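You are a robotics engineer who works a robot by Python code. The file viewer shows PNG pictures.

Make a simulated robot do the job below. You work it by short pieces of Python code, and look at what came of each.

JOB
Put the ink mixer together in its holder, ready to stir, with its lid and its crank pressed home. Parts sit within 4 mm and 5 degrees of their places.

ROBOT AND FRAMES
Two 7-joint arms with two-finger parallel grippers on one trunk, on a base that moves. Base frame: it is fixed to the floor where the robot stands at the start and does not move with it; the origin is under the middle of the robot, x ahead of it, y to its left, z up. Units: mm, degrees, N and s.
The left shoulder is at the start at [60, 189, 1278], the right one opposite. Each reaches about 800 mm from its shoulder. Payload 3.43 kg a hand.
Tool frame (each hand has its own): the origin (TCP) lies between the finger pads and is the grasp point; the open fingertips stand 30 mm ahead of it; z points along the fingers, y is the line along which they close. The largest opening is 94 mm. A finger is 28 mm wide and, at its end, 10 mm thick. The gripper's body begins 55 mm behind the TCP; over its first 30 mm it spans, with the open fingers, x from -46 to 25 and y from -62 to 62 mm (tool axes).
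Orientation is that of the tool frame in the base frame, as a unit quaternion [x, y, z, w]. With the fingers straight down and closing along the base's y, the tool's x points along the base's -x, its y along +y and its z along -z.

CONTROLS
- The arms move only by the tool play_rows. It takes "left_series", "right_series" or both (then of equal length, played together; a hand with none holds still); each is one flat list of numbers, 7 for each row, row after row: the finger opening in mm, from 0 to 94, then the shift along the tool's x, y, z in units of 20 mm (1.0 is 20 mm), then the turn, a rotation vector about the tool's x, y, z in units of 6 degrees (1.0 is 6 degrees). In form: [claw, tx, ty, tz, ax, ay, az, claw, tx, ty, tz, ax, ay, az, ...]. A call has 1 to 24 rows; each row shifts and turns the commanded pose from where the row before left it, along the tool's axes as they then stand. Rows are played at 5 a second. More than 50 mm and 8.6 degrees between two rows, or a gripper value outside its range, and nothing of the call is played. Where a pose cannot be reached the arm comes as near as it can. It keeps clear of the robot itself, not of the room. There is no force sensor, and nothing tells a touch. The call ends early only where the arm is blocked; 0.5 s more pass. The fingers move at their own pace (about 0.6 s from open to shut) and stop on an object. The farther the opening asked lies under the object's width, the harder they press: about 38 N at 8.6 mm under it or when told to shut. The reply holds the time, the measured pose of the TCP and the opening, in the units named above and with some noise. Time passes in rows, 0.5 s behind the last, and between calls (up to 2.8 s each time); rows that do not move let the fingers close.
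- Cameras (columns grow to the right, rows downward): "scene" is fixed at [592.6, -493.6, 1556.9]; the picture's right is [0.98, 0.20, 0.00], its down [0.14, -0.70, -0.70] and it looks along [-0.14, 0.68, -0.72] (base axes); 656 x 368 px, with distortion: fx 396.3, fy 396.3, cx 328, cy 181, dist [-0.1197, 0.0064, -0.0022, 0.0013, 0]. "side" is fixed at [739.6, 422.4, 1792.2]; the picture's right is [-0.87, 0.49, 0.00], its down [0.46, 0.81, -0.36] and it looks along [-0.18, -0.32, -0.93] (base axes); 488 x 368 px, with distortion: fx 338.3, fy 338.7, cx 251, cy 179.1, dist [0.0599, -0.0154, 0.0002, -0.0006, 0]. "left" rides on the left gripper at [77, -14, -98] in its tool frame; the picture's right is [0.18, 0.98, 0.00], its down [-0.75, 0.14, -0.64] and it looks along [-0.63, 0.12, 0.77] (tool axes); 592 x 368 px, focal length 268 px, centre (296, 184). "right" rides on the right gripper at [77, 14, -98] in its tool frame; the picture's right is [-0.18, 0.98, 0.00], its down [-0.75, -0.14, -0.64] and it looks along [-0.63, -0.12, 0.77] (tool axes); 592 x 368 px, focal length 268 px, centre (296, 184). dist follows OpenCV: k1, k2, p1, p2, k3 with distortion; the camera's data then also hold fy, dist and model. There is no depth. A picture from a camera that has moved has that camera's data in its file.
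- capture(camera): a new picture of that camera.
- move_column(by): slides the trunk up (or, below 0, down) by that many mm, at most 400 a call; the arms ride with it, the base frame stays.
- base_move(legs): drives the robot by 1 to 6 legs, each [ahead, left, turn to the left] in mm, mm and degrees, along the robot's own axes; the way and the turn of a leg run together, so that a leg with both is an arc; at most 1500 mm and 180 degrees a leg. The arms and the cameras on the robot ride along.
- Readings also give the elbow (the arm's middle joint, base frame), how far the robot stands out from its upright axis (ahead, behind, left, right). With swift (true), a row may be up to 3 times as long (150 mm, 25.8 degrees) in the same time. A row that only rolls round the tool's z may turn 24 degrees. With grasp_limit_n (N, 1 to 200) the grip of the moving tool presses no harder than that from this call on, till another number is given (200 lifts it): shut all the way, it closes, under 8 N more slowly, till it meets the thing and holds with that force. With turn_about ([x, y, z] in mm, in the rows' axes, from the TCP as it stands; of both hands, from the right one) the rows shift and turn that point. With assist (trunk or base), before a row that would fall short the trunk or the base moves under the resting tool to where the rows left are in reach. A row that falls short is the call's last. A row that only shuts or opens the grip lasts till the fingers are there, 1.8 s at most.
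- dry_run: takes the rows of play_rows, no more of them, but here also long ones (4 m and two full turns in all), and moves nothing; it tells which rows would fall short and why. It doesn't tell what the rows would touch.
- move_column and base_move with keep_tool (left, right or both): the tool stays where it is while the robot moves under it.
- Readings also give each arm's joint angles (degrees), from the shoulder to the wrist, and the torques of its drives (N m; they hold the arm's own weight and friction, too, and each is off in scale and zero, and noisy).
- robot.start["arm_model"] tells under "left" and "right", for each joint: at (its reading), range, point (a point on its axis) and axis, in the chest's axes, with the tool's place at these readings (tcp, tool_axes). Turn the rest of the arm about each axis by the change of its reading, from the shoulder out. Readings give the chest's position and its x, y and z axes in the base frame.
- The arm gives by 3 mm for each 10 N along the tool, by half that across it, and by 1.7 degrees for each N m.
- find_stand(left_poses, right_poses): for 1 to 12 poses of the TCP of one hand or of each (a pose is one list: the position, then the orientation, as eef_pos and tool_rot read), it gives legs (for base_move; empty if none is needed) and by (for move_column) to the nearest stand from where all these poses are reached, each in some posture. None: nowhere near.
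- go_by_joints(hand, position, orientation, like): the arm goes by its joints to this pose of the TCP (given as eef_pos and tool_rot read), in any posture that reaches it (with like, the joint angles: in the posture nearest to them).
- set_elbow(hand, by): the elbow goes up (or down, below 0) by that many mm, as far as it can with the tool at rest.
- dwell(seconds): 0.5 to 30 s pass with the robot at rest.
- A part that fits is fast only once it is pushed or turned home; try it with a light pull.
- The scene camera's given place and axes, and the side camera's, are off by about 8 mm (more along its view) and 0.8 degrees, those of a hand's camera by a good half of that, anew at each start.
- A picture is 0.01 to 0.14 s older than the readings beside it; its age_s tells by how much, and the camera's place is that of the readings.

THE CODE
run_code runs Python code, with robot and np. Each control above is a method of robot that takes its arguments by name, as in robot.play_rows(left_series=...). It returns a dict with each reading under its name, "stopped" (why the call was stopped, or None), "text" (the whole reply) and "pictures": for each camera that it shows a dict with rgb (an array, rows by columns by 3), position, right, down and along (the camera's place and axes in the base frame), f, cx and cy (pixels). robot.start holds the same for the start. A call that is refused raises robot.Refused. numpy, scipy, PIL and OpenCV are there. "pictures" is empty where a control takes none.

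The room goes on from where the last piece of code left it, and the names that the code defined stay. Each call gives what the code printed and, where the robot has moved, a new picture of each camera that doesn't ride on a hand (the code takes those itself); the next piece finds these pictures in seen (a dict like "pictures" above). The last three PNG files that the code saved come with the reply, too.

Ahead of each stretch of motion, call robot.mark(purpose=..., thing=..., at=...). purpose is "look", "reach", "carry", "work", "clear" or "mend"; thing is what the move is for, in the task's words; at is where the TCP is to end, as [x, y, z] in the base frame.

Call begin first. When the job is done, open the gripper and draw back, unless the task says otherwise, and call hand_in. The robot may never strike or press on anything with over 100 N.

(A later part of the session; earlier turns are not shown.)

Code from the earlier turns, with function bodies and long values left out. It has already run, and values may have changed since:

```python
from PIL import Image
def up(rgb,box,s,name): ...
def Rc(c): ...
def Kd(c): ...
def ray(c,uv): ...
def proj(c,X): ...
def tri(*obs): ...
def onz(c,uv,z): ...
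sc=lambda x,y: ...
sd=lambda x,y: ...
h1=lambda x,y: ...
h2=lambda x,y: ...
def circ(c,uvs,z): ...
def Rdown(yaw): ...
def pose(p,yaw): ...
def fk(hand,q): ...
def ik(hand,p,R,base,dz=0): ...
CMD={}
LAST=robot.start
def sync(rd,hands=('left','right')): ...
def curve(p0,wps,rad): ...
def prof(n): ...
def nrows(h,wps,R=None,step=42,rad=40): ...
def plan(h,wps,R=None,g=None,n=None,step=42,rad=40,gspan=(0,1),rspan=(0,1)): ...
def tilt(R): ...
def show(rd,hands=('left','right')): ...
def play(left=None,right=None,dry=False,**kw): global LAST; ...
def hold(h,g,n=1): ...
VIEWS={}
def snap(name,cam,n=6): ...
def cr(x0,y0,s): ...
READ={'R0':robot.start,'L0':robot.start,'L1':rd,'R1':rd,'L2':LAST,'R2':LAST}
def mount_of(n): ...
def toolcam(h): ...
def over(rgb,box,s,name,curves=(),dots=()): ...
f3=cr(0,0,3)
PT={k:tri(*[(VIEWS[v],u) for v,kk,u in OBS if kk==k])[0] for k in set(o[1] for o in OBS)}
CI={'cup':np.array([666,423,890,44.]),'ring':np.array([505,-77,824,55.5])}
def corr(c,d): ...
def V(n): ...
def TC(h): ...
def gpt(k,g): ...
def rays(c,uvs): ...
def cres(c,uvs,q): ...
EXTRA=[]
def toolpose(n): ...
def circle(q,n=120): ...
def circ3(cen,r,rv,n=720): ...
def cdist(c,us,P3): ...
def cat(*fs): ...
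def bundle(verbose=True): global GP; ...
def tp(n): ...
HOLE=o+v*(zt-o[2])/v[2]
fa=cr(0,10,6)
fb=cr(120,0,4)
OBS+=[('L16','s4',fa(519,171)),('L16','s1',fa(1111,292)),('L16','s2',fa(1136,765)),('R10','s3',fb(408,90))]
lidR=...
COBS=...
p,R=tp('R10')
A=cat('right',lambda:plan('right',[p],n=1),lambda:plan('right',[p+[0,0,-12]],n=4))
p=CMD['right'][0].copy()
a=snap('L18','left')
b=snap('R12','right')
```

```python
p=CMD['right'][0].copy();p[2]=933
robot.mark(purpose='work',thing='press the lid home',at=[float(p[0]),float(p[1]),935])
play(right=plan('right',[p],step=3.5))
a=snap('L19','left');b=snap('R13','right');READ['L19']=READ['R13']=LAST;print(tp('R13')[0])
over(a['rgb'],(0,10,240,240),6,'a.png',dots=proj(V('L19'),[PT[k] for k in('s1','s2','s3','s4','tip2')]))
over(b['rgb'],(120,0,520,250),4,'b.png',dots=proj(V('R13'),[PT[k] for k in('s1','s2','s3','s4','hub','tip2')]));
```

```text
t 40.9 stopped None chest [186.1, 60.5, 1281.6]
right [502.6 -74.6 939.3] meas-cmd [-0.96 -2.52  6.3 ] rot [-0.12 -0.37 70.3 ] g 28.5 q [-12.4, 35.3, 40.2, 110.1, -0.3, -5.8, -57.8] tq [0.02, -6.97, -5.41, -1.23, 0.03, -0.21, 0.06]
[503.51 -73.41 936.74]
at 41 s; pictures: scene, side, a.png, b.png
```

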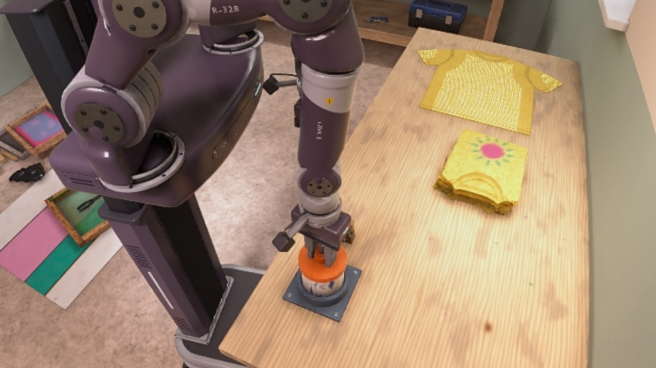

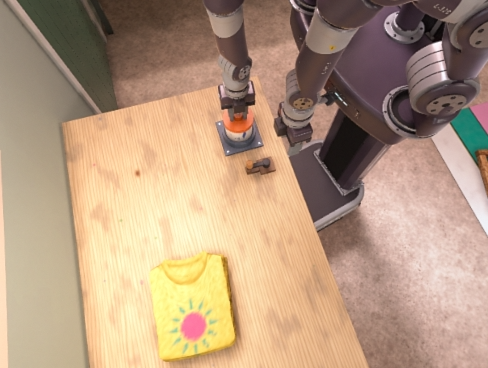

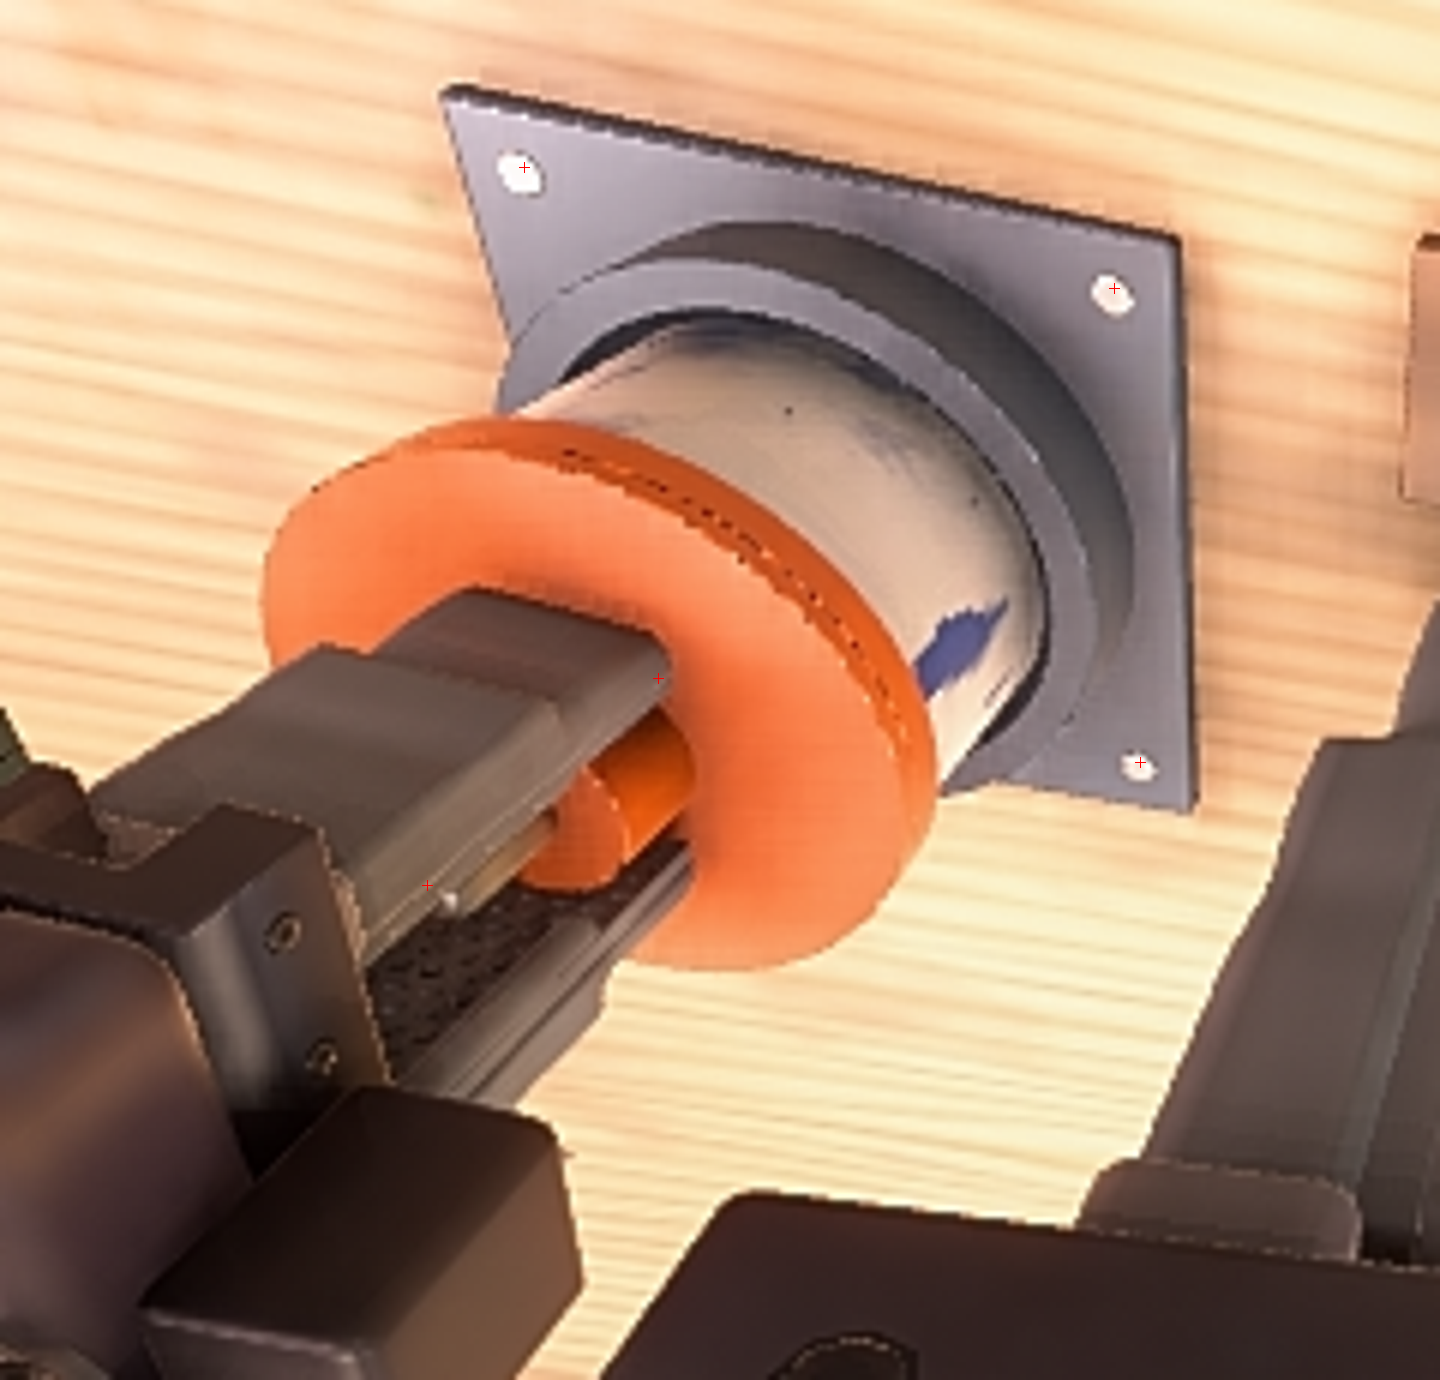

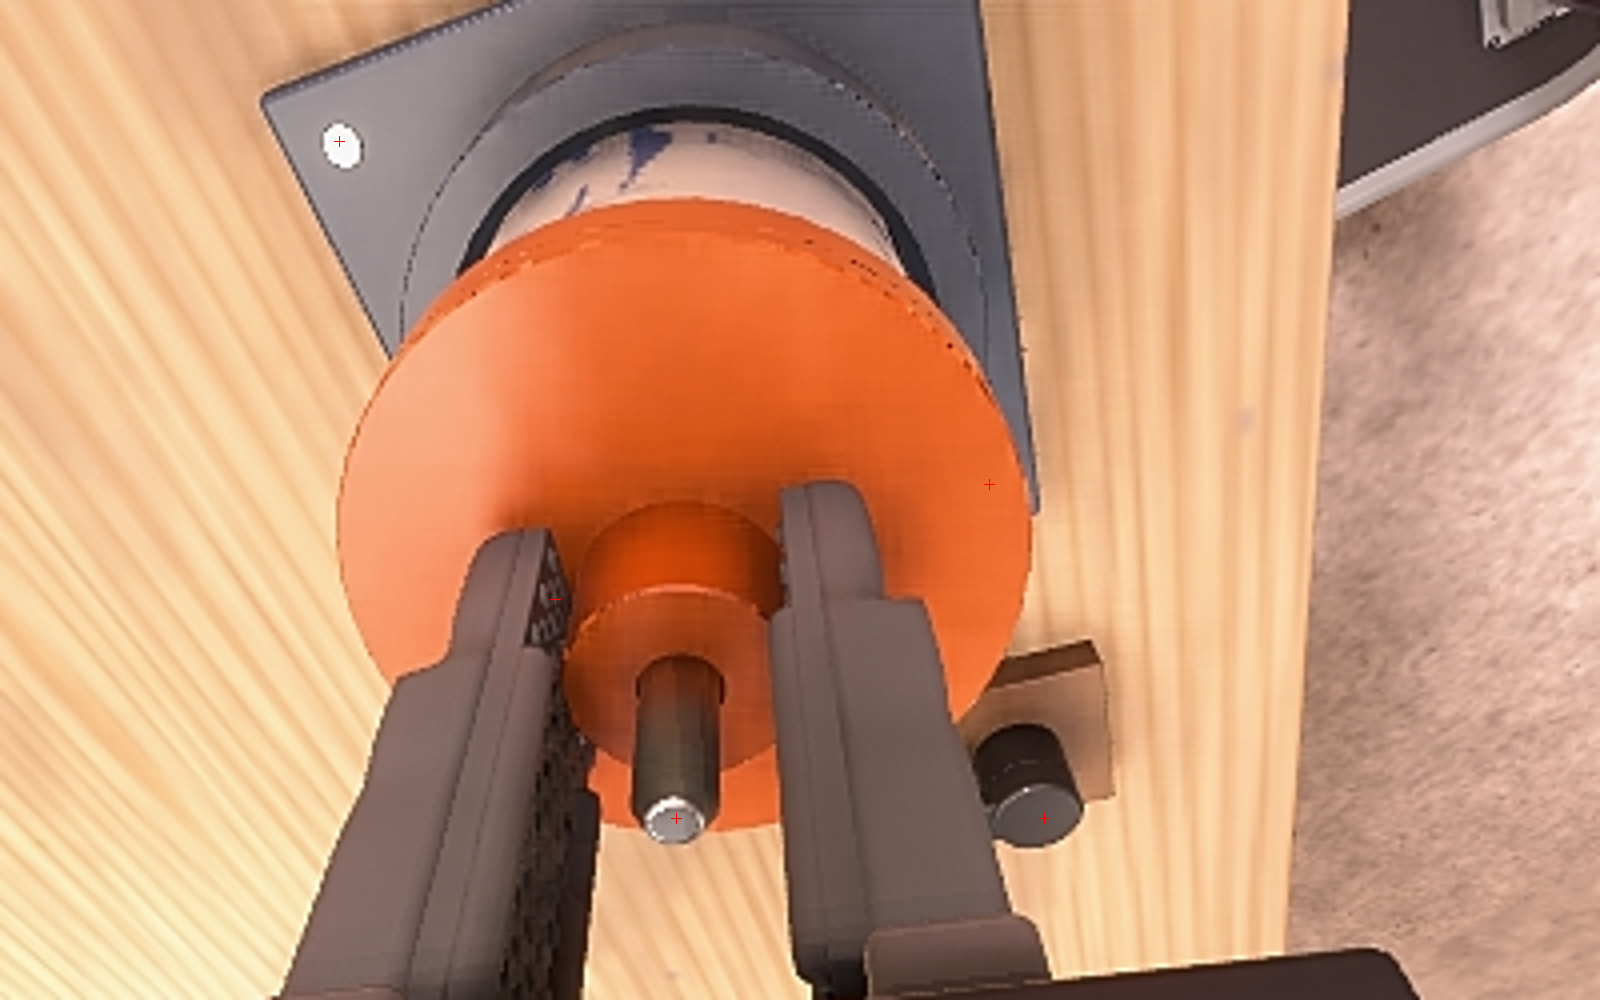

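```python
p=CMD['right'][0].copy();p[2]=928
A=cat('right',lambda:plan('right',[p],n=2),lambda:hold('right',18,1))
play(right=A)
a=snap('L20','left');b=snap('R14','right');READ['L20']=READ['R14']=LAST;print(tp('R14')[0])
over(a['rgb'],(0,10,240,240),6,'a.png')
over(b['rgb'],(120,0,520,250),4,'b.png');
```

```text
t 41.6 stopped None chest [184.9, 60.0, 1281.3]
right [502.9 -72.5 936.9] meas-cmd [-0.66 -0.42  8.9 ] rot [ 0.   -0.37 70.05] g 28.5 q [-12.2, 35.6, 40.1, 109.7, -1.4, -5.6, -56.6] tq [-0.64, -2.64, -2.34, -0.95, -0.18, -0.24, -0.06]
[501.88 -73.85 937.48]
at 42 s; pictures: scene, side, a.png, b.png
```

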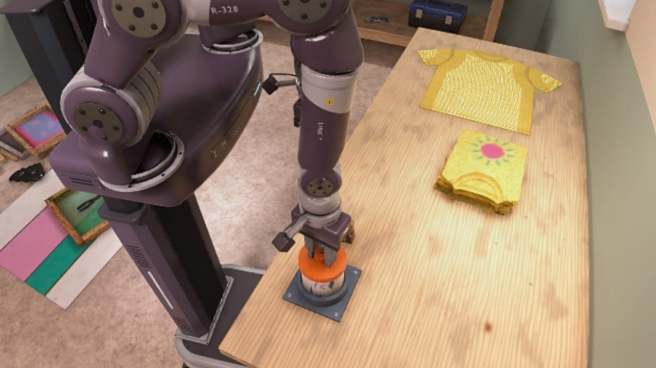

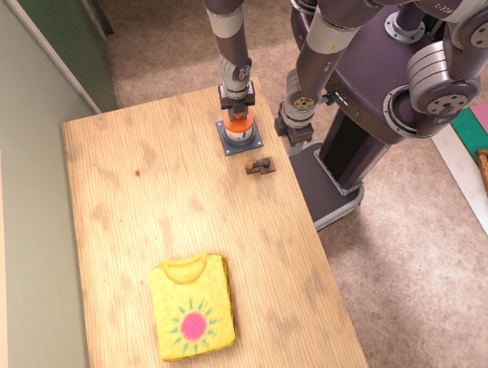

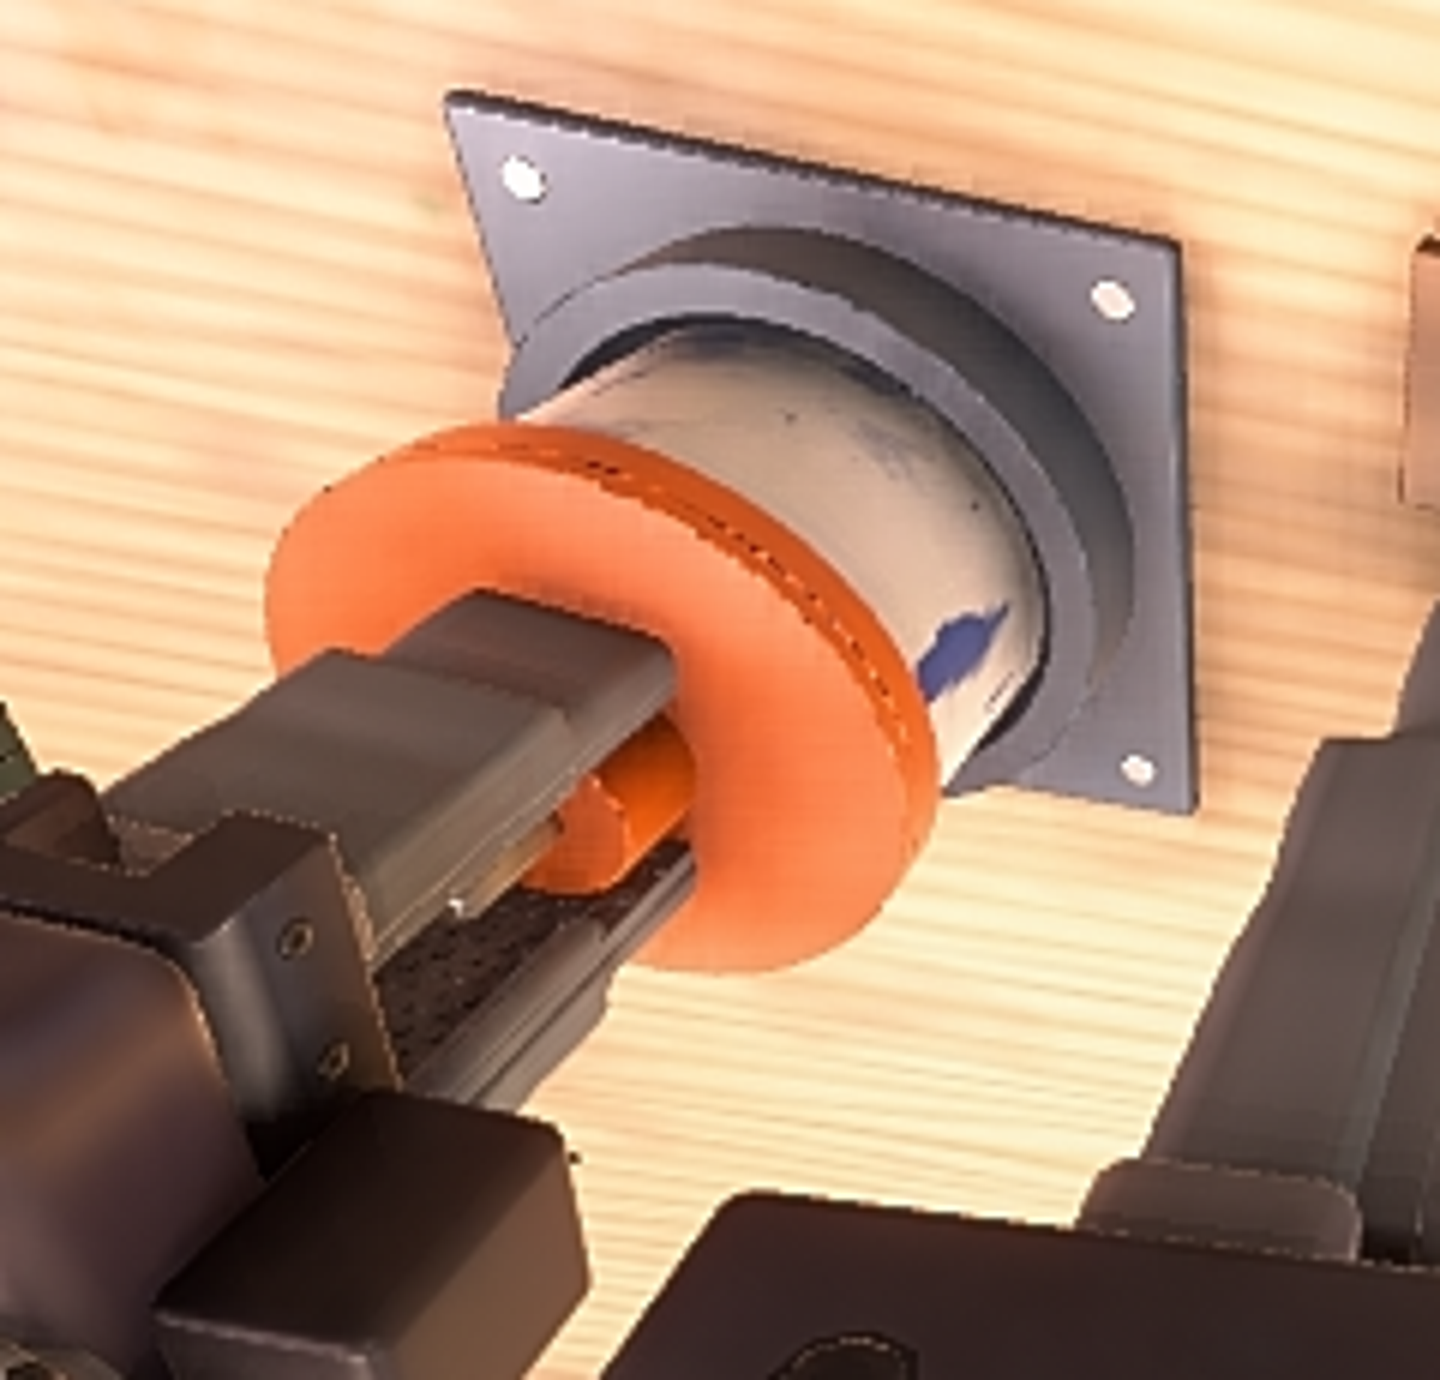

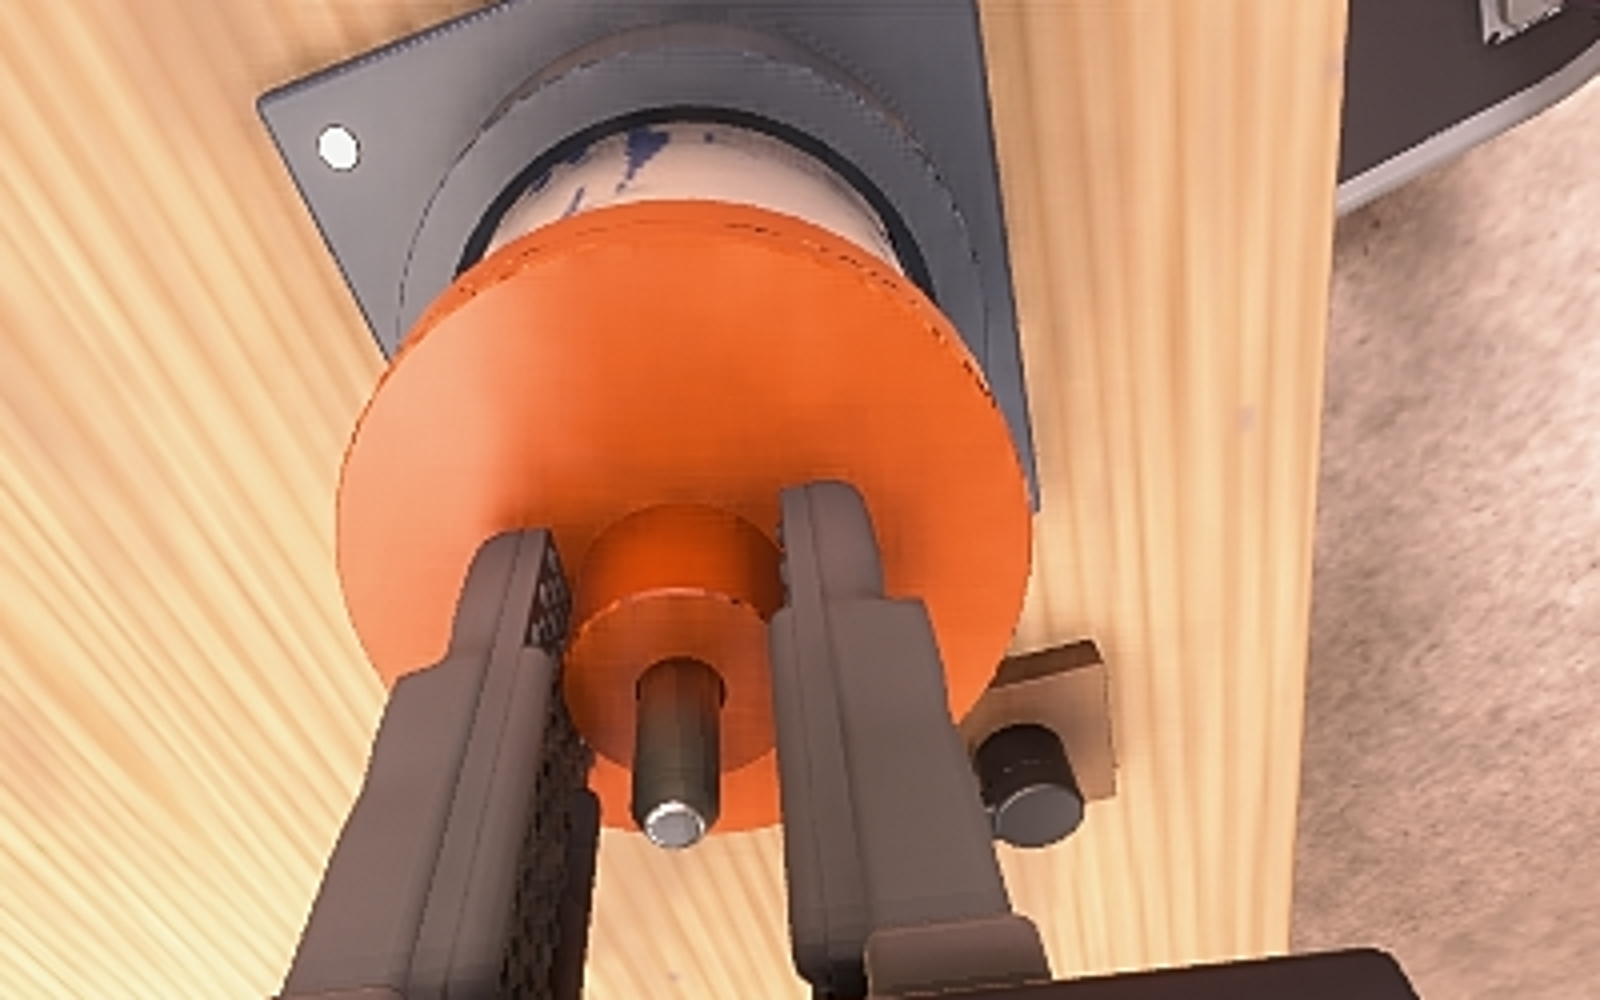

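```python
p=CMD['right'][0].copy();p[2]=941.5
robot.mark(purpose='work',thing='check the lid with a light pull',at=[float(p[0]),float(p[1]),941])
play(right=plan('right',[p],n=4))
a=snap('L21','left');b=snap('R15','right');READ['L21']=READ['R15']=LAST;print(tp('R15')[0])
over(a['rgb'],(0,10,240,240),6,'a.png')
over(b['rgb'],(120,0,520,250),4,'b.png');
```

```text
t 42.7 stopped None chest [186.4, 58.6, 1280.4]
right [503.5 -73.6 940.3] meas-cmd [-0.06 -1.52 -1.2 ] rot [ 0.24  0.   70.3 ] g 28.5 q [-12.1, 34.9, 40.1, 110.4, -2.4, -5.5, -56.0] tq [-0.63, -14.29, -9.2, -0.39, -0.19, -0.06, 0.19]
[502.57 -74.83 939.21]
at 43 s; pictures: scene, side, a.png, b.png
```

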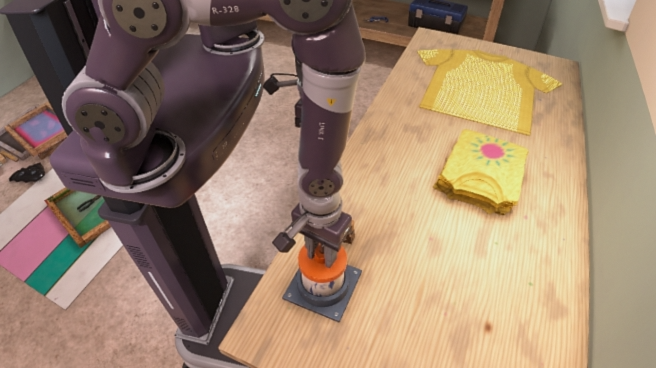

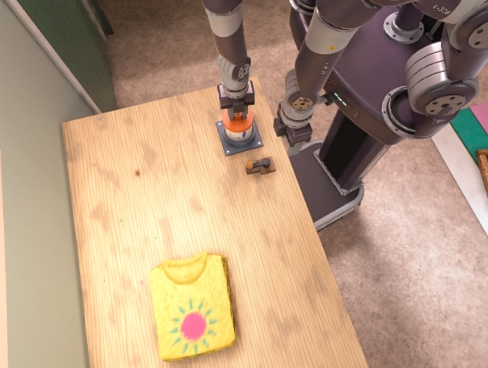

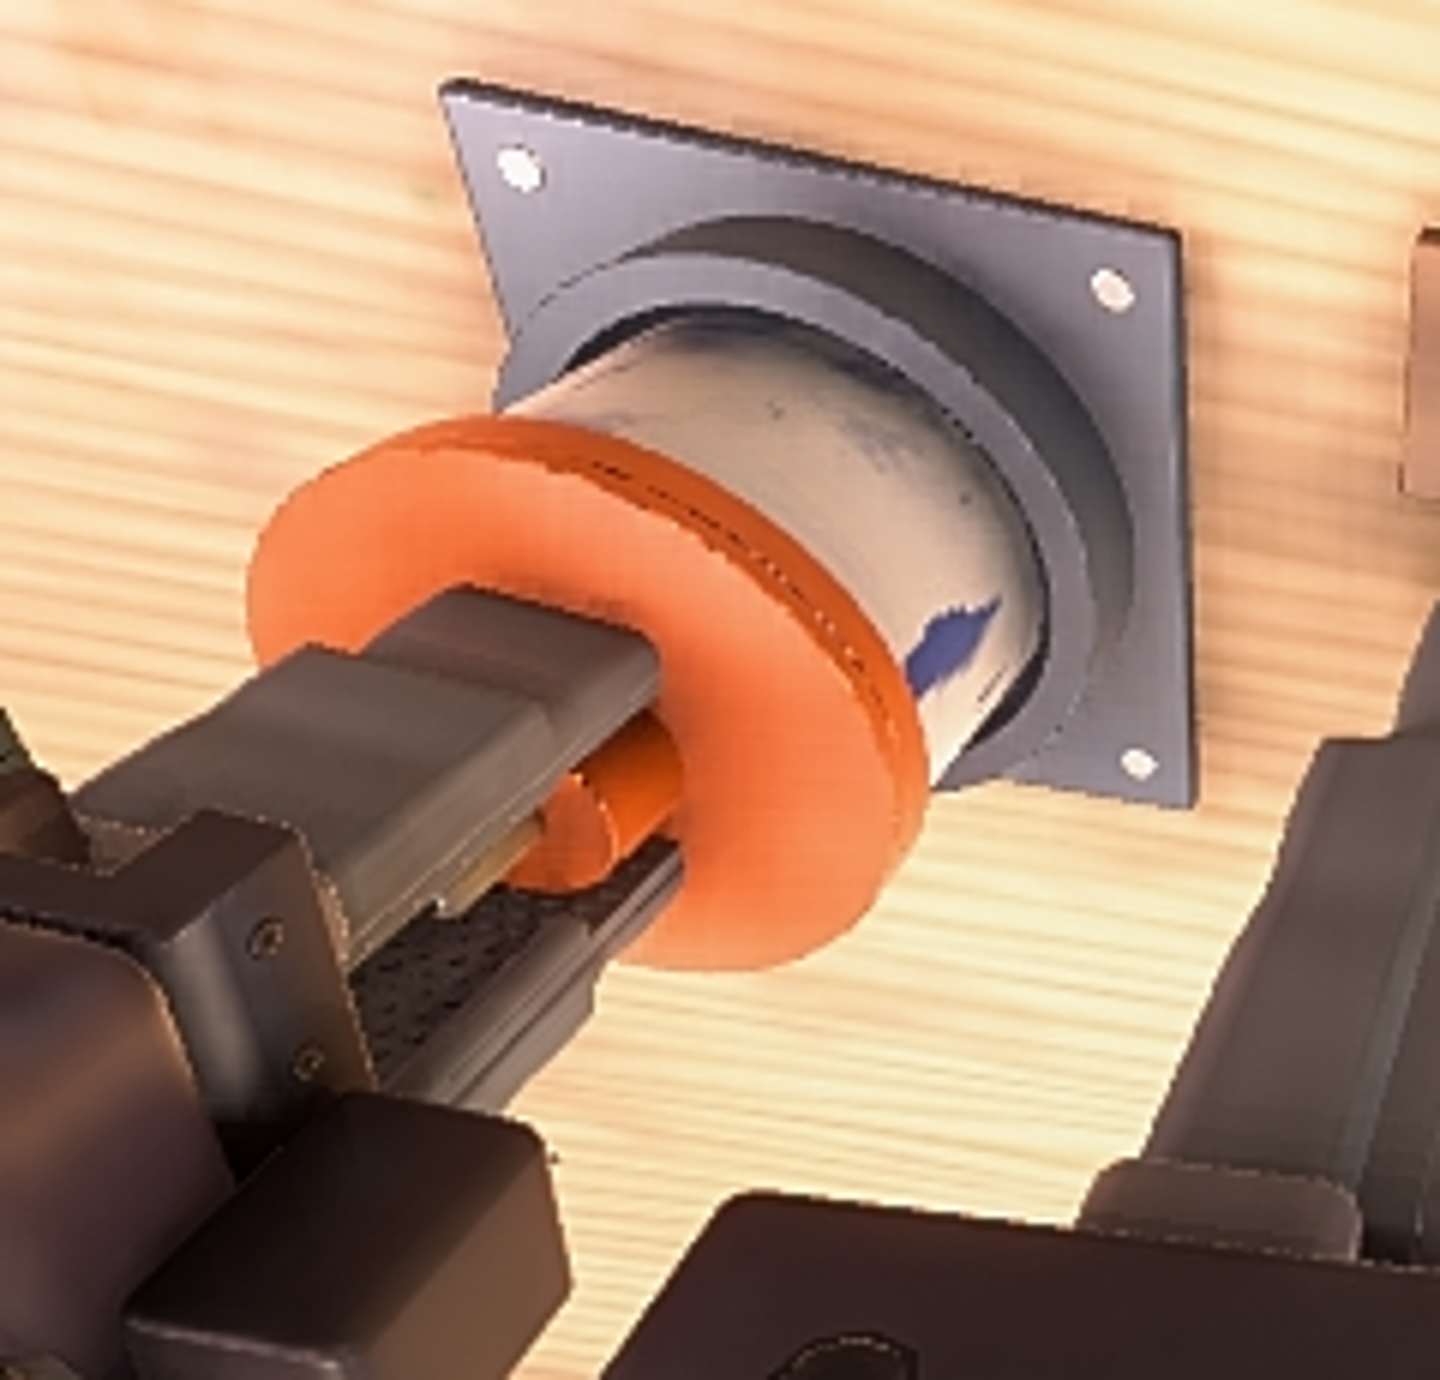

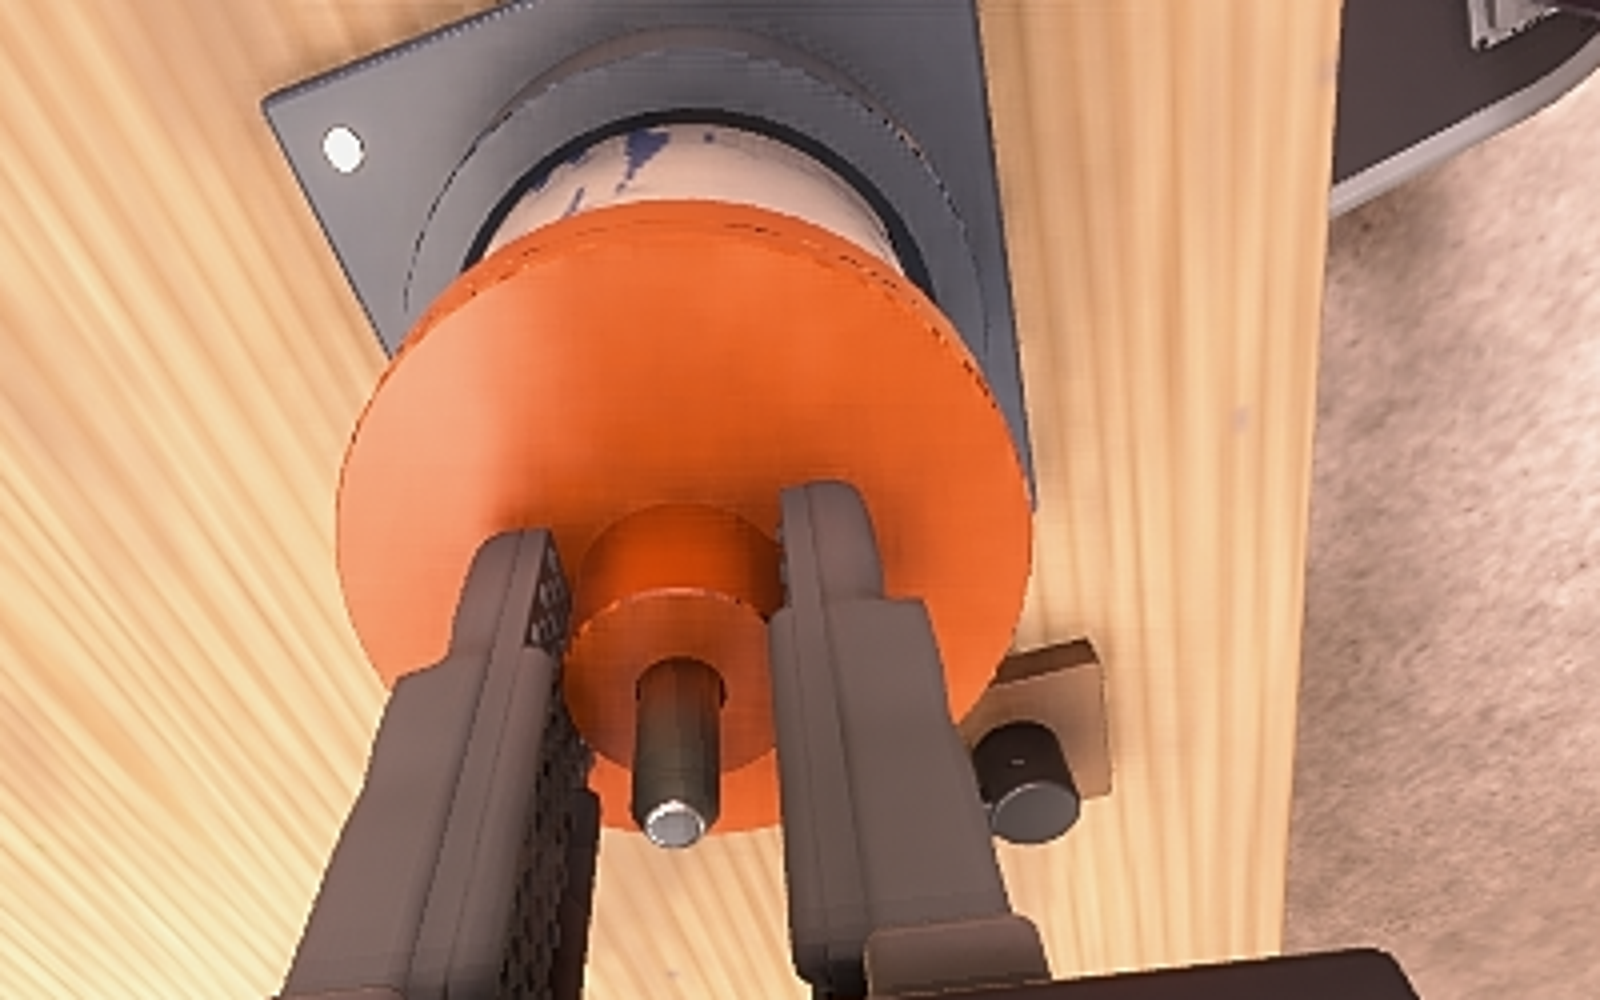

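```python
p=CMD['right'][0].copy();p[2]=936.5
play(right=plan('right',[p],n=2))
robot.mark(purpose='clear',thing='lid',at=[657,-234,1040])
play(right=hold('right',52,1))
a=snap('L22','left');b=snap('R16','right');READ['L22']=READ['R16']=LAST;print(tp('R16')[0])
f=cr(120,0,4)
for k,u11,u7,u14 in [('c1',(1398,187),(1199,41),(711,152)),('c2',(1576,292),(1373,147),(838,178)),('c3',(1222,408),(1068,262),(701,279))]:
    print(k,*tri((V('L11'),f(*u11)),(V('L7'),f(*u7)),(V('L14'),f3(*u14))))
hb=PT['hub']
cs=lambda v:[proj(V(v),circle([hb[0],hb[1],z,11.7],40)) for z in (hb[2],808)]
i1=over(VIEWS['L11']['rgb'],(395,30,525,190),6,None,curves=cs('L11'));i2=over(b['rgb'],(200,20,330,180+0),6,None)
Image.fromarray(i1).save('a.png');over(b['rgb'],(120,0,520,250),4,'b.png');
```

```text
t 43.4 stopped None chest [185.8, 59.9, 1280.6]
right [501.6 -75.1 939.2] meas-cmd [-1.96 -3.02  2.7 ] rot [ 0.12 -0.24 70.37] g 28.6 q [-12.1, 35.4, 40.3, 109.9, -1.6, -5.7, -56.9] tq [0.15, -11.23, -8.26, -1.4, 0.07, -0.28, 0.1]
t 44.0 stopped None chest [187.0, 60.6, 1280.9]
right [503.2 -74.6 938.2] meas-cmd [-0.36 -2.52  1.7 ] rot [ 0.12 -0.12 70.37] g 51.4 q [-12.1, 35.4, 40.2, 109.8, -0.6, -5.5, -57.8] tq [-0.68, -10.79, -6.66, -0.84, 0.02, -0.03, 0.03]
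[503.5  -74.11 936.48]
c1 [455.38  52.3  807.72] [0.5, 1.1, 0.7]
c2 [466.25 100.   808.23] [0.2, 0.1, 0.2]
c3 [502.95  40.89 808.9 ] [0.6, 0.6, 0.9]
at 44 s; pictures: scene, side, a.png, b.png
```

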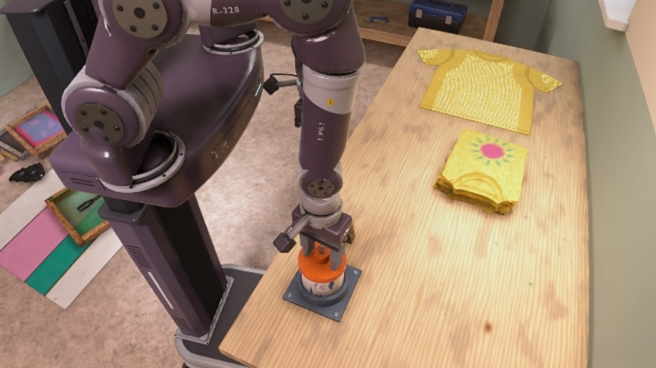

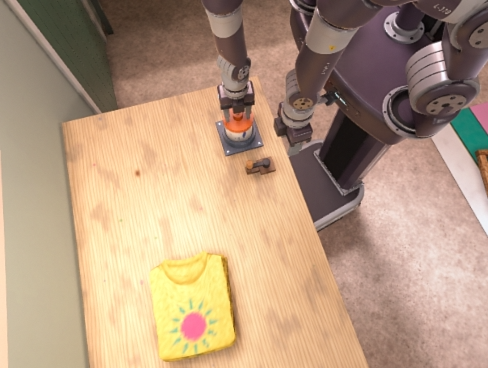

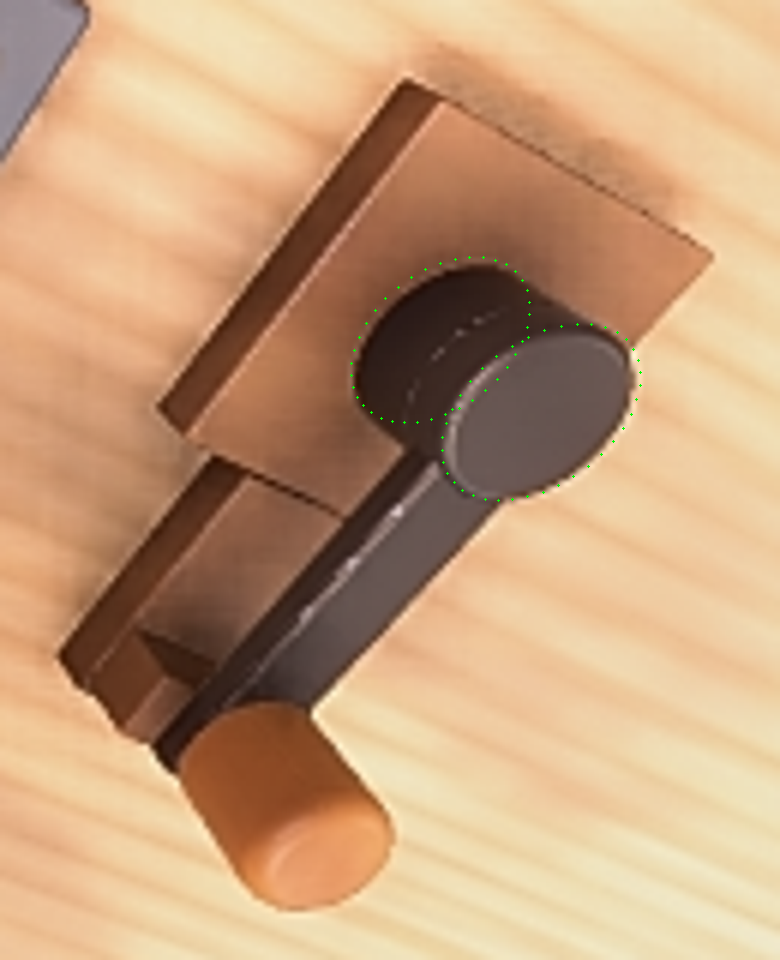

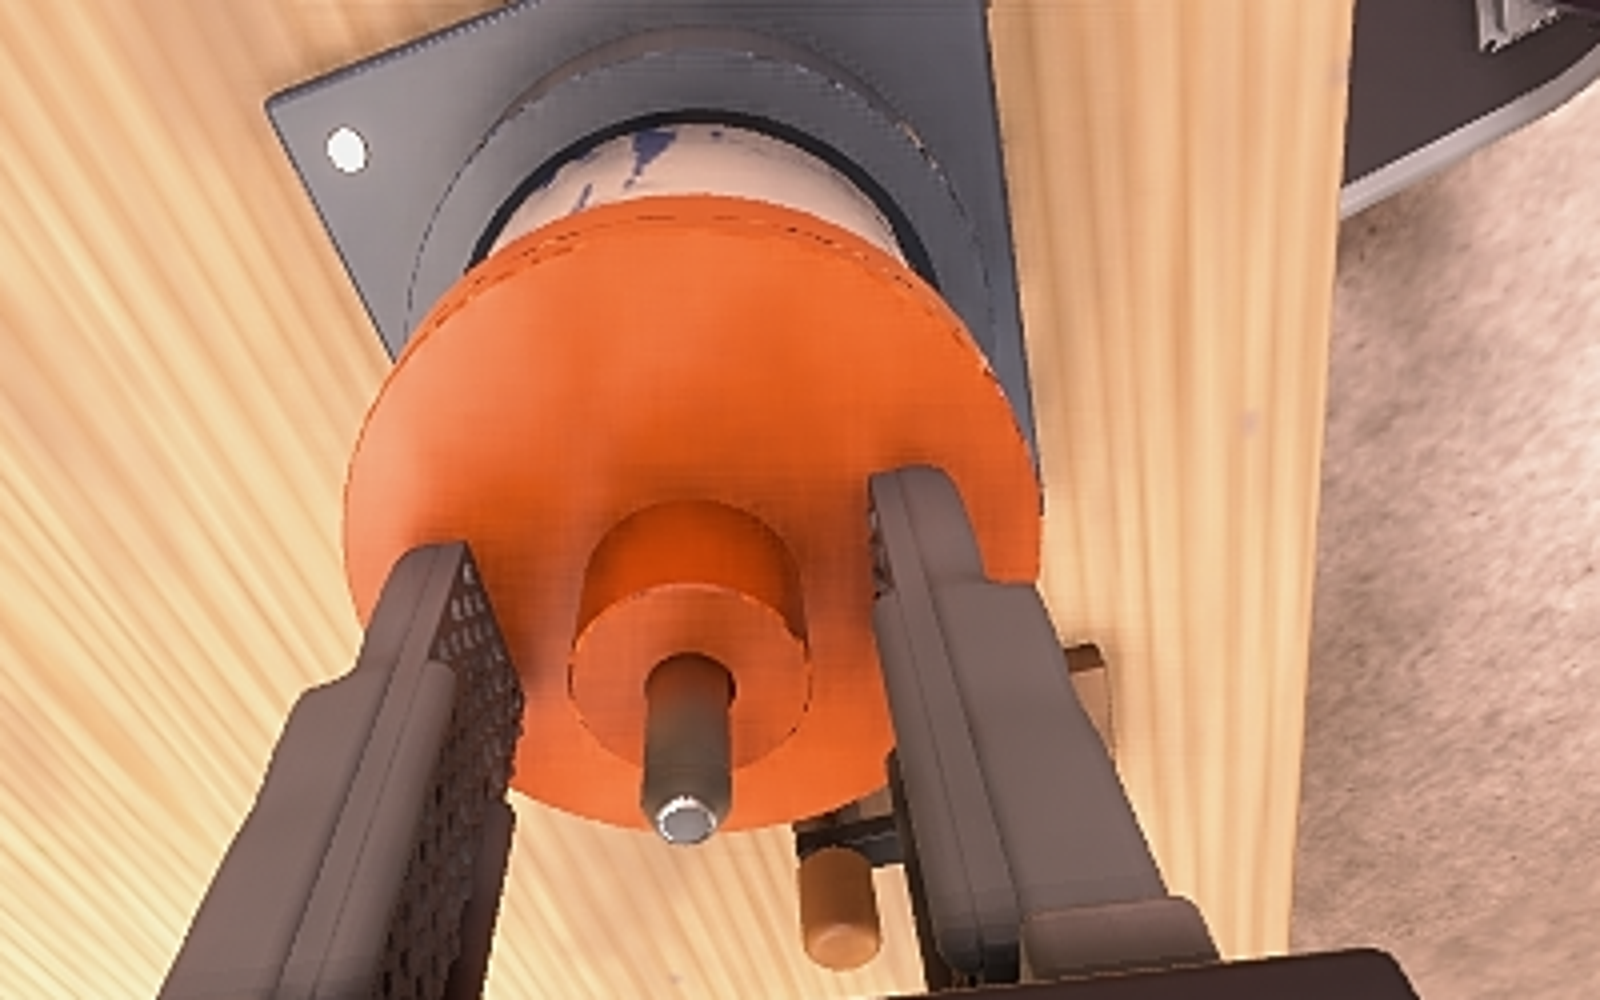

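```python
OBS+=[('R16','s3',fb(347,150)),('R16','tip3',fb(686,820))];PT['tip3']=PT['tip2'].copy()
EXTRA.append(lambda Pp,I:[(Pp['tip3'][2]-Pp['tip2'][2])/.3])
pr=CMD['right'][0]
wr=[(pr[0],pr[1],1020),(657,-234,1040)];wl=[(hb[0],hb[1],950),(hb[0],hb[1],872)]
n=10
A=plan('left',wl,Rdown(-12.3),g=48,n=n,rad=50);B=plan('right',wr,g=52,n=n,rad=30)
print(nrows('left',wl),nrows('right',wr))
robot.mark(purpose='reach',thing='crank of the ink mixer',at=[float(hb[0]),float(hb[1]),844])
t=robot.dry_run(left_series=A[0],right_series=B[0])['text'];print(t)
if 'every row' in t:
    play(A,B)
    a=snap('L23','left');b=snap('R17','right');READ['L23']=READ['R17']=LAST;print(tp('L23')[0],tp('R17')[0])
    over(a['rgb'],(0,0,450,260),4,'a.png',dots=proj(V('L23'),[PT[k] for k in('s1','s2','s3','s4','hub','knob')]))
    over(b['rgb'],(370,10,592,240),6,'b.png',dots=proj(V('R17'),[PT[k] for k in('s1','s2','s3','s4','tip2')]))
```

```text
7 9
every row is in reach
t 47.1 stopped None chest [187.8, 59.3, 1275.5]
left [483.7  71.1 872. ] meas-cmd [-0.22  1.11  0.  ] rot [  0.11   0.11 -12.4 ] g 47.9 q [-36.7, 40.4, 54.9, 84.3, 3.7, 0.4, 20.9] tq [-0.01, -10.61, -5.03, 0.32, 0.1, -0.1, 0.03]
right [ 656.8 -234.9 1039.6] meas-cmd [-0.2 -0.9 -0.4] rot [ 0.24 -0.12 70.46] g 51.6 q [14.2, 40.0, 15.4, 93.3, 0.3, 31.3, -85.1] tq [-0.34, -17.38, -11.94, -3.47, 0.01, 0.0, 0.09]
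[483.77  70.73 871.91] [ 656.18 -235.63 1040.05]
at 47 s; pictures: scene, side, a.png, b.png
```

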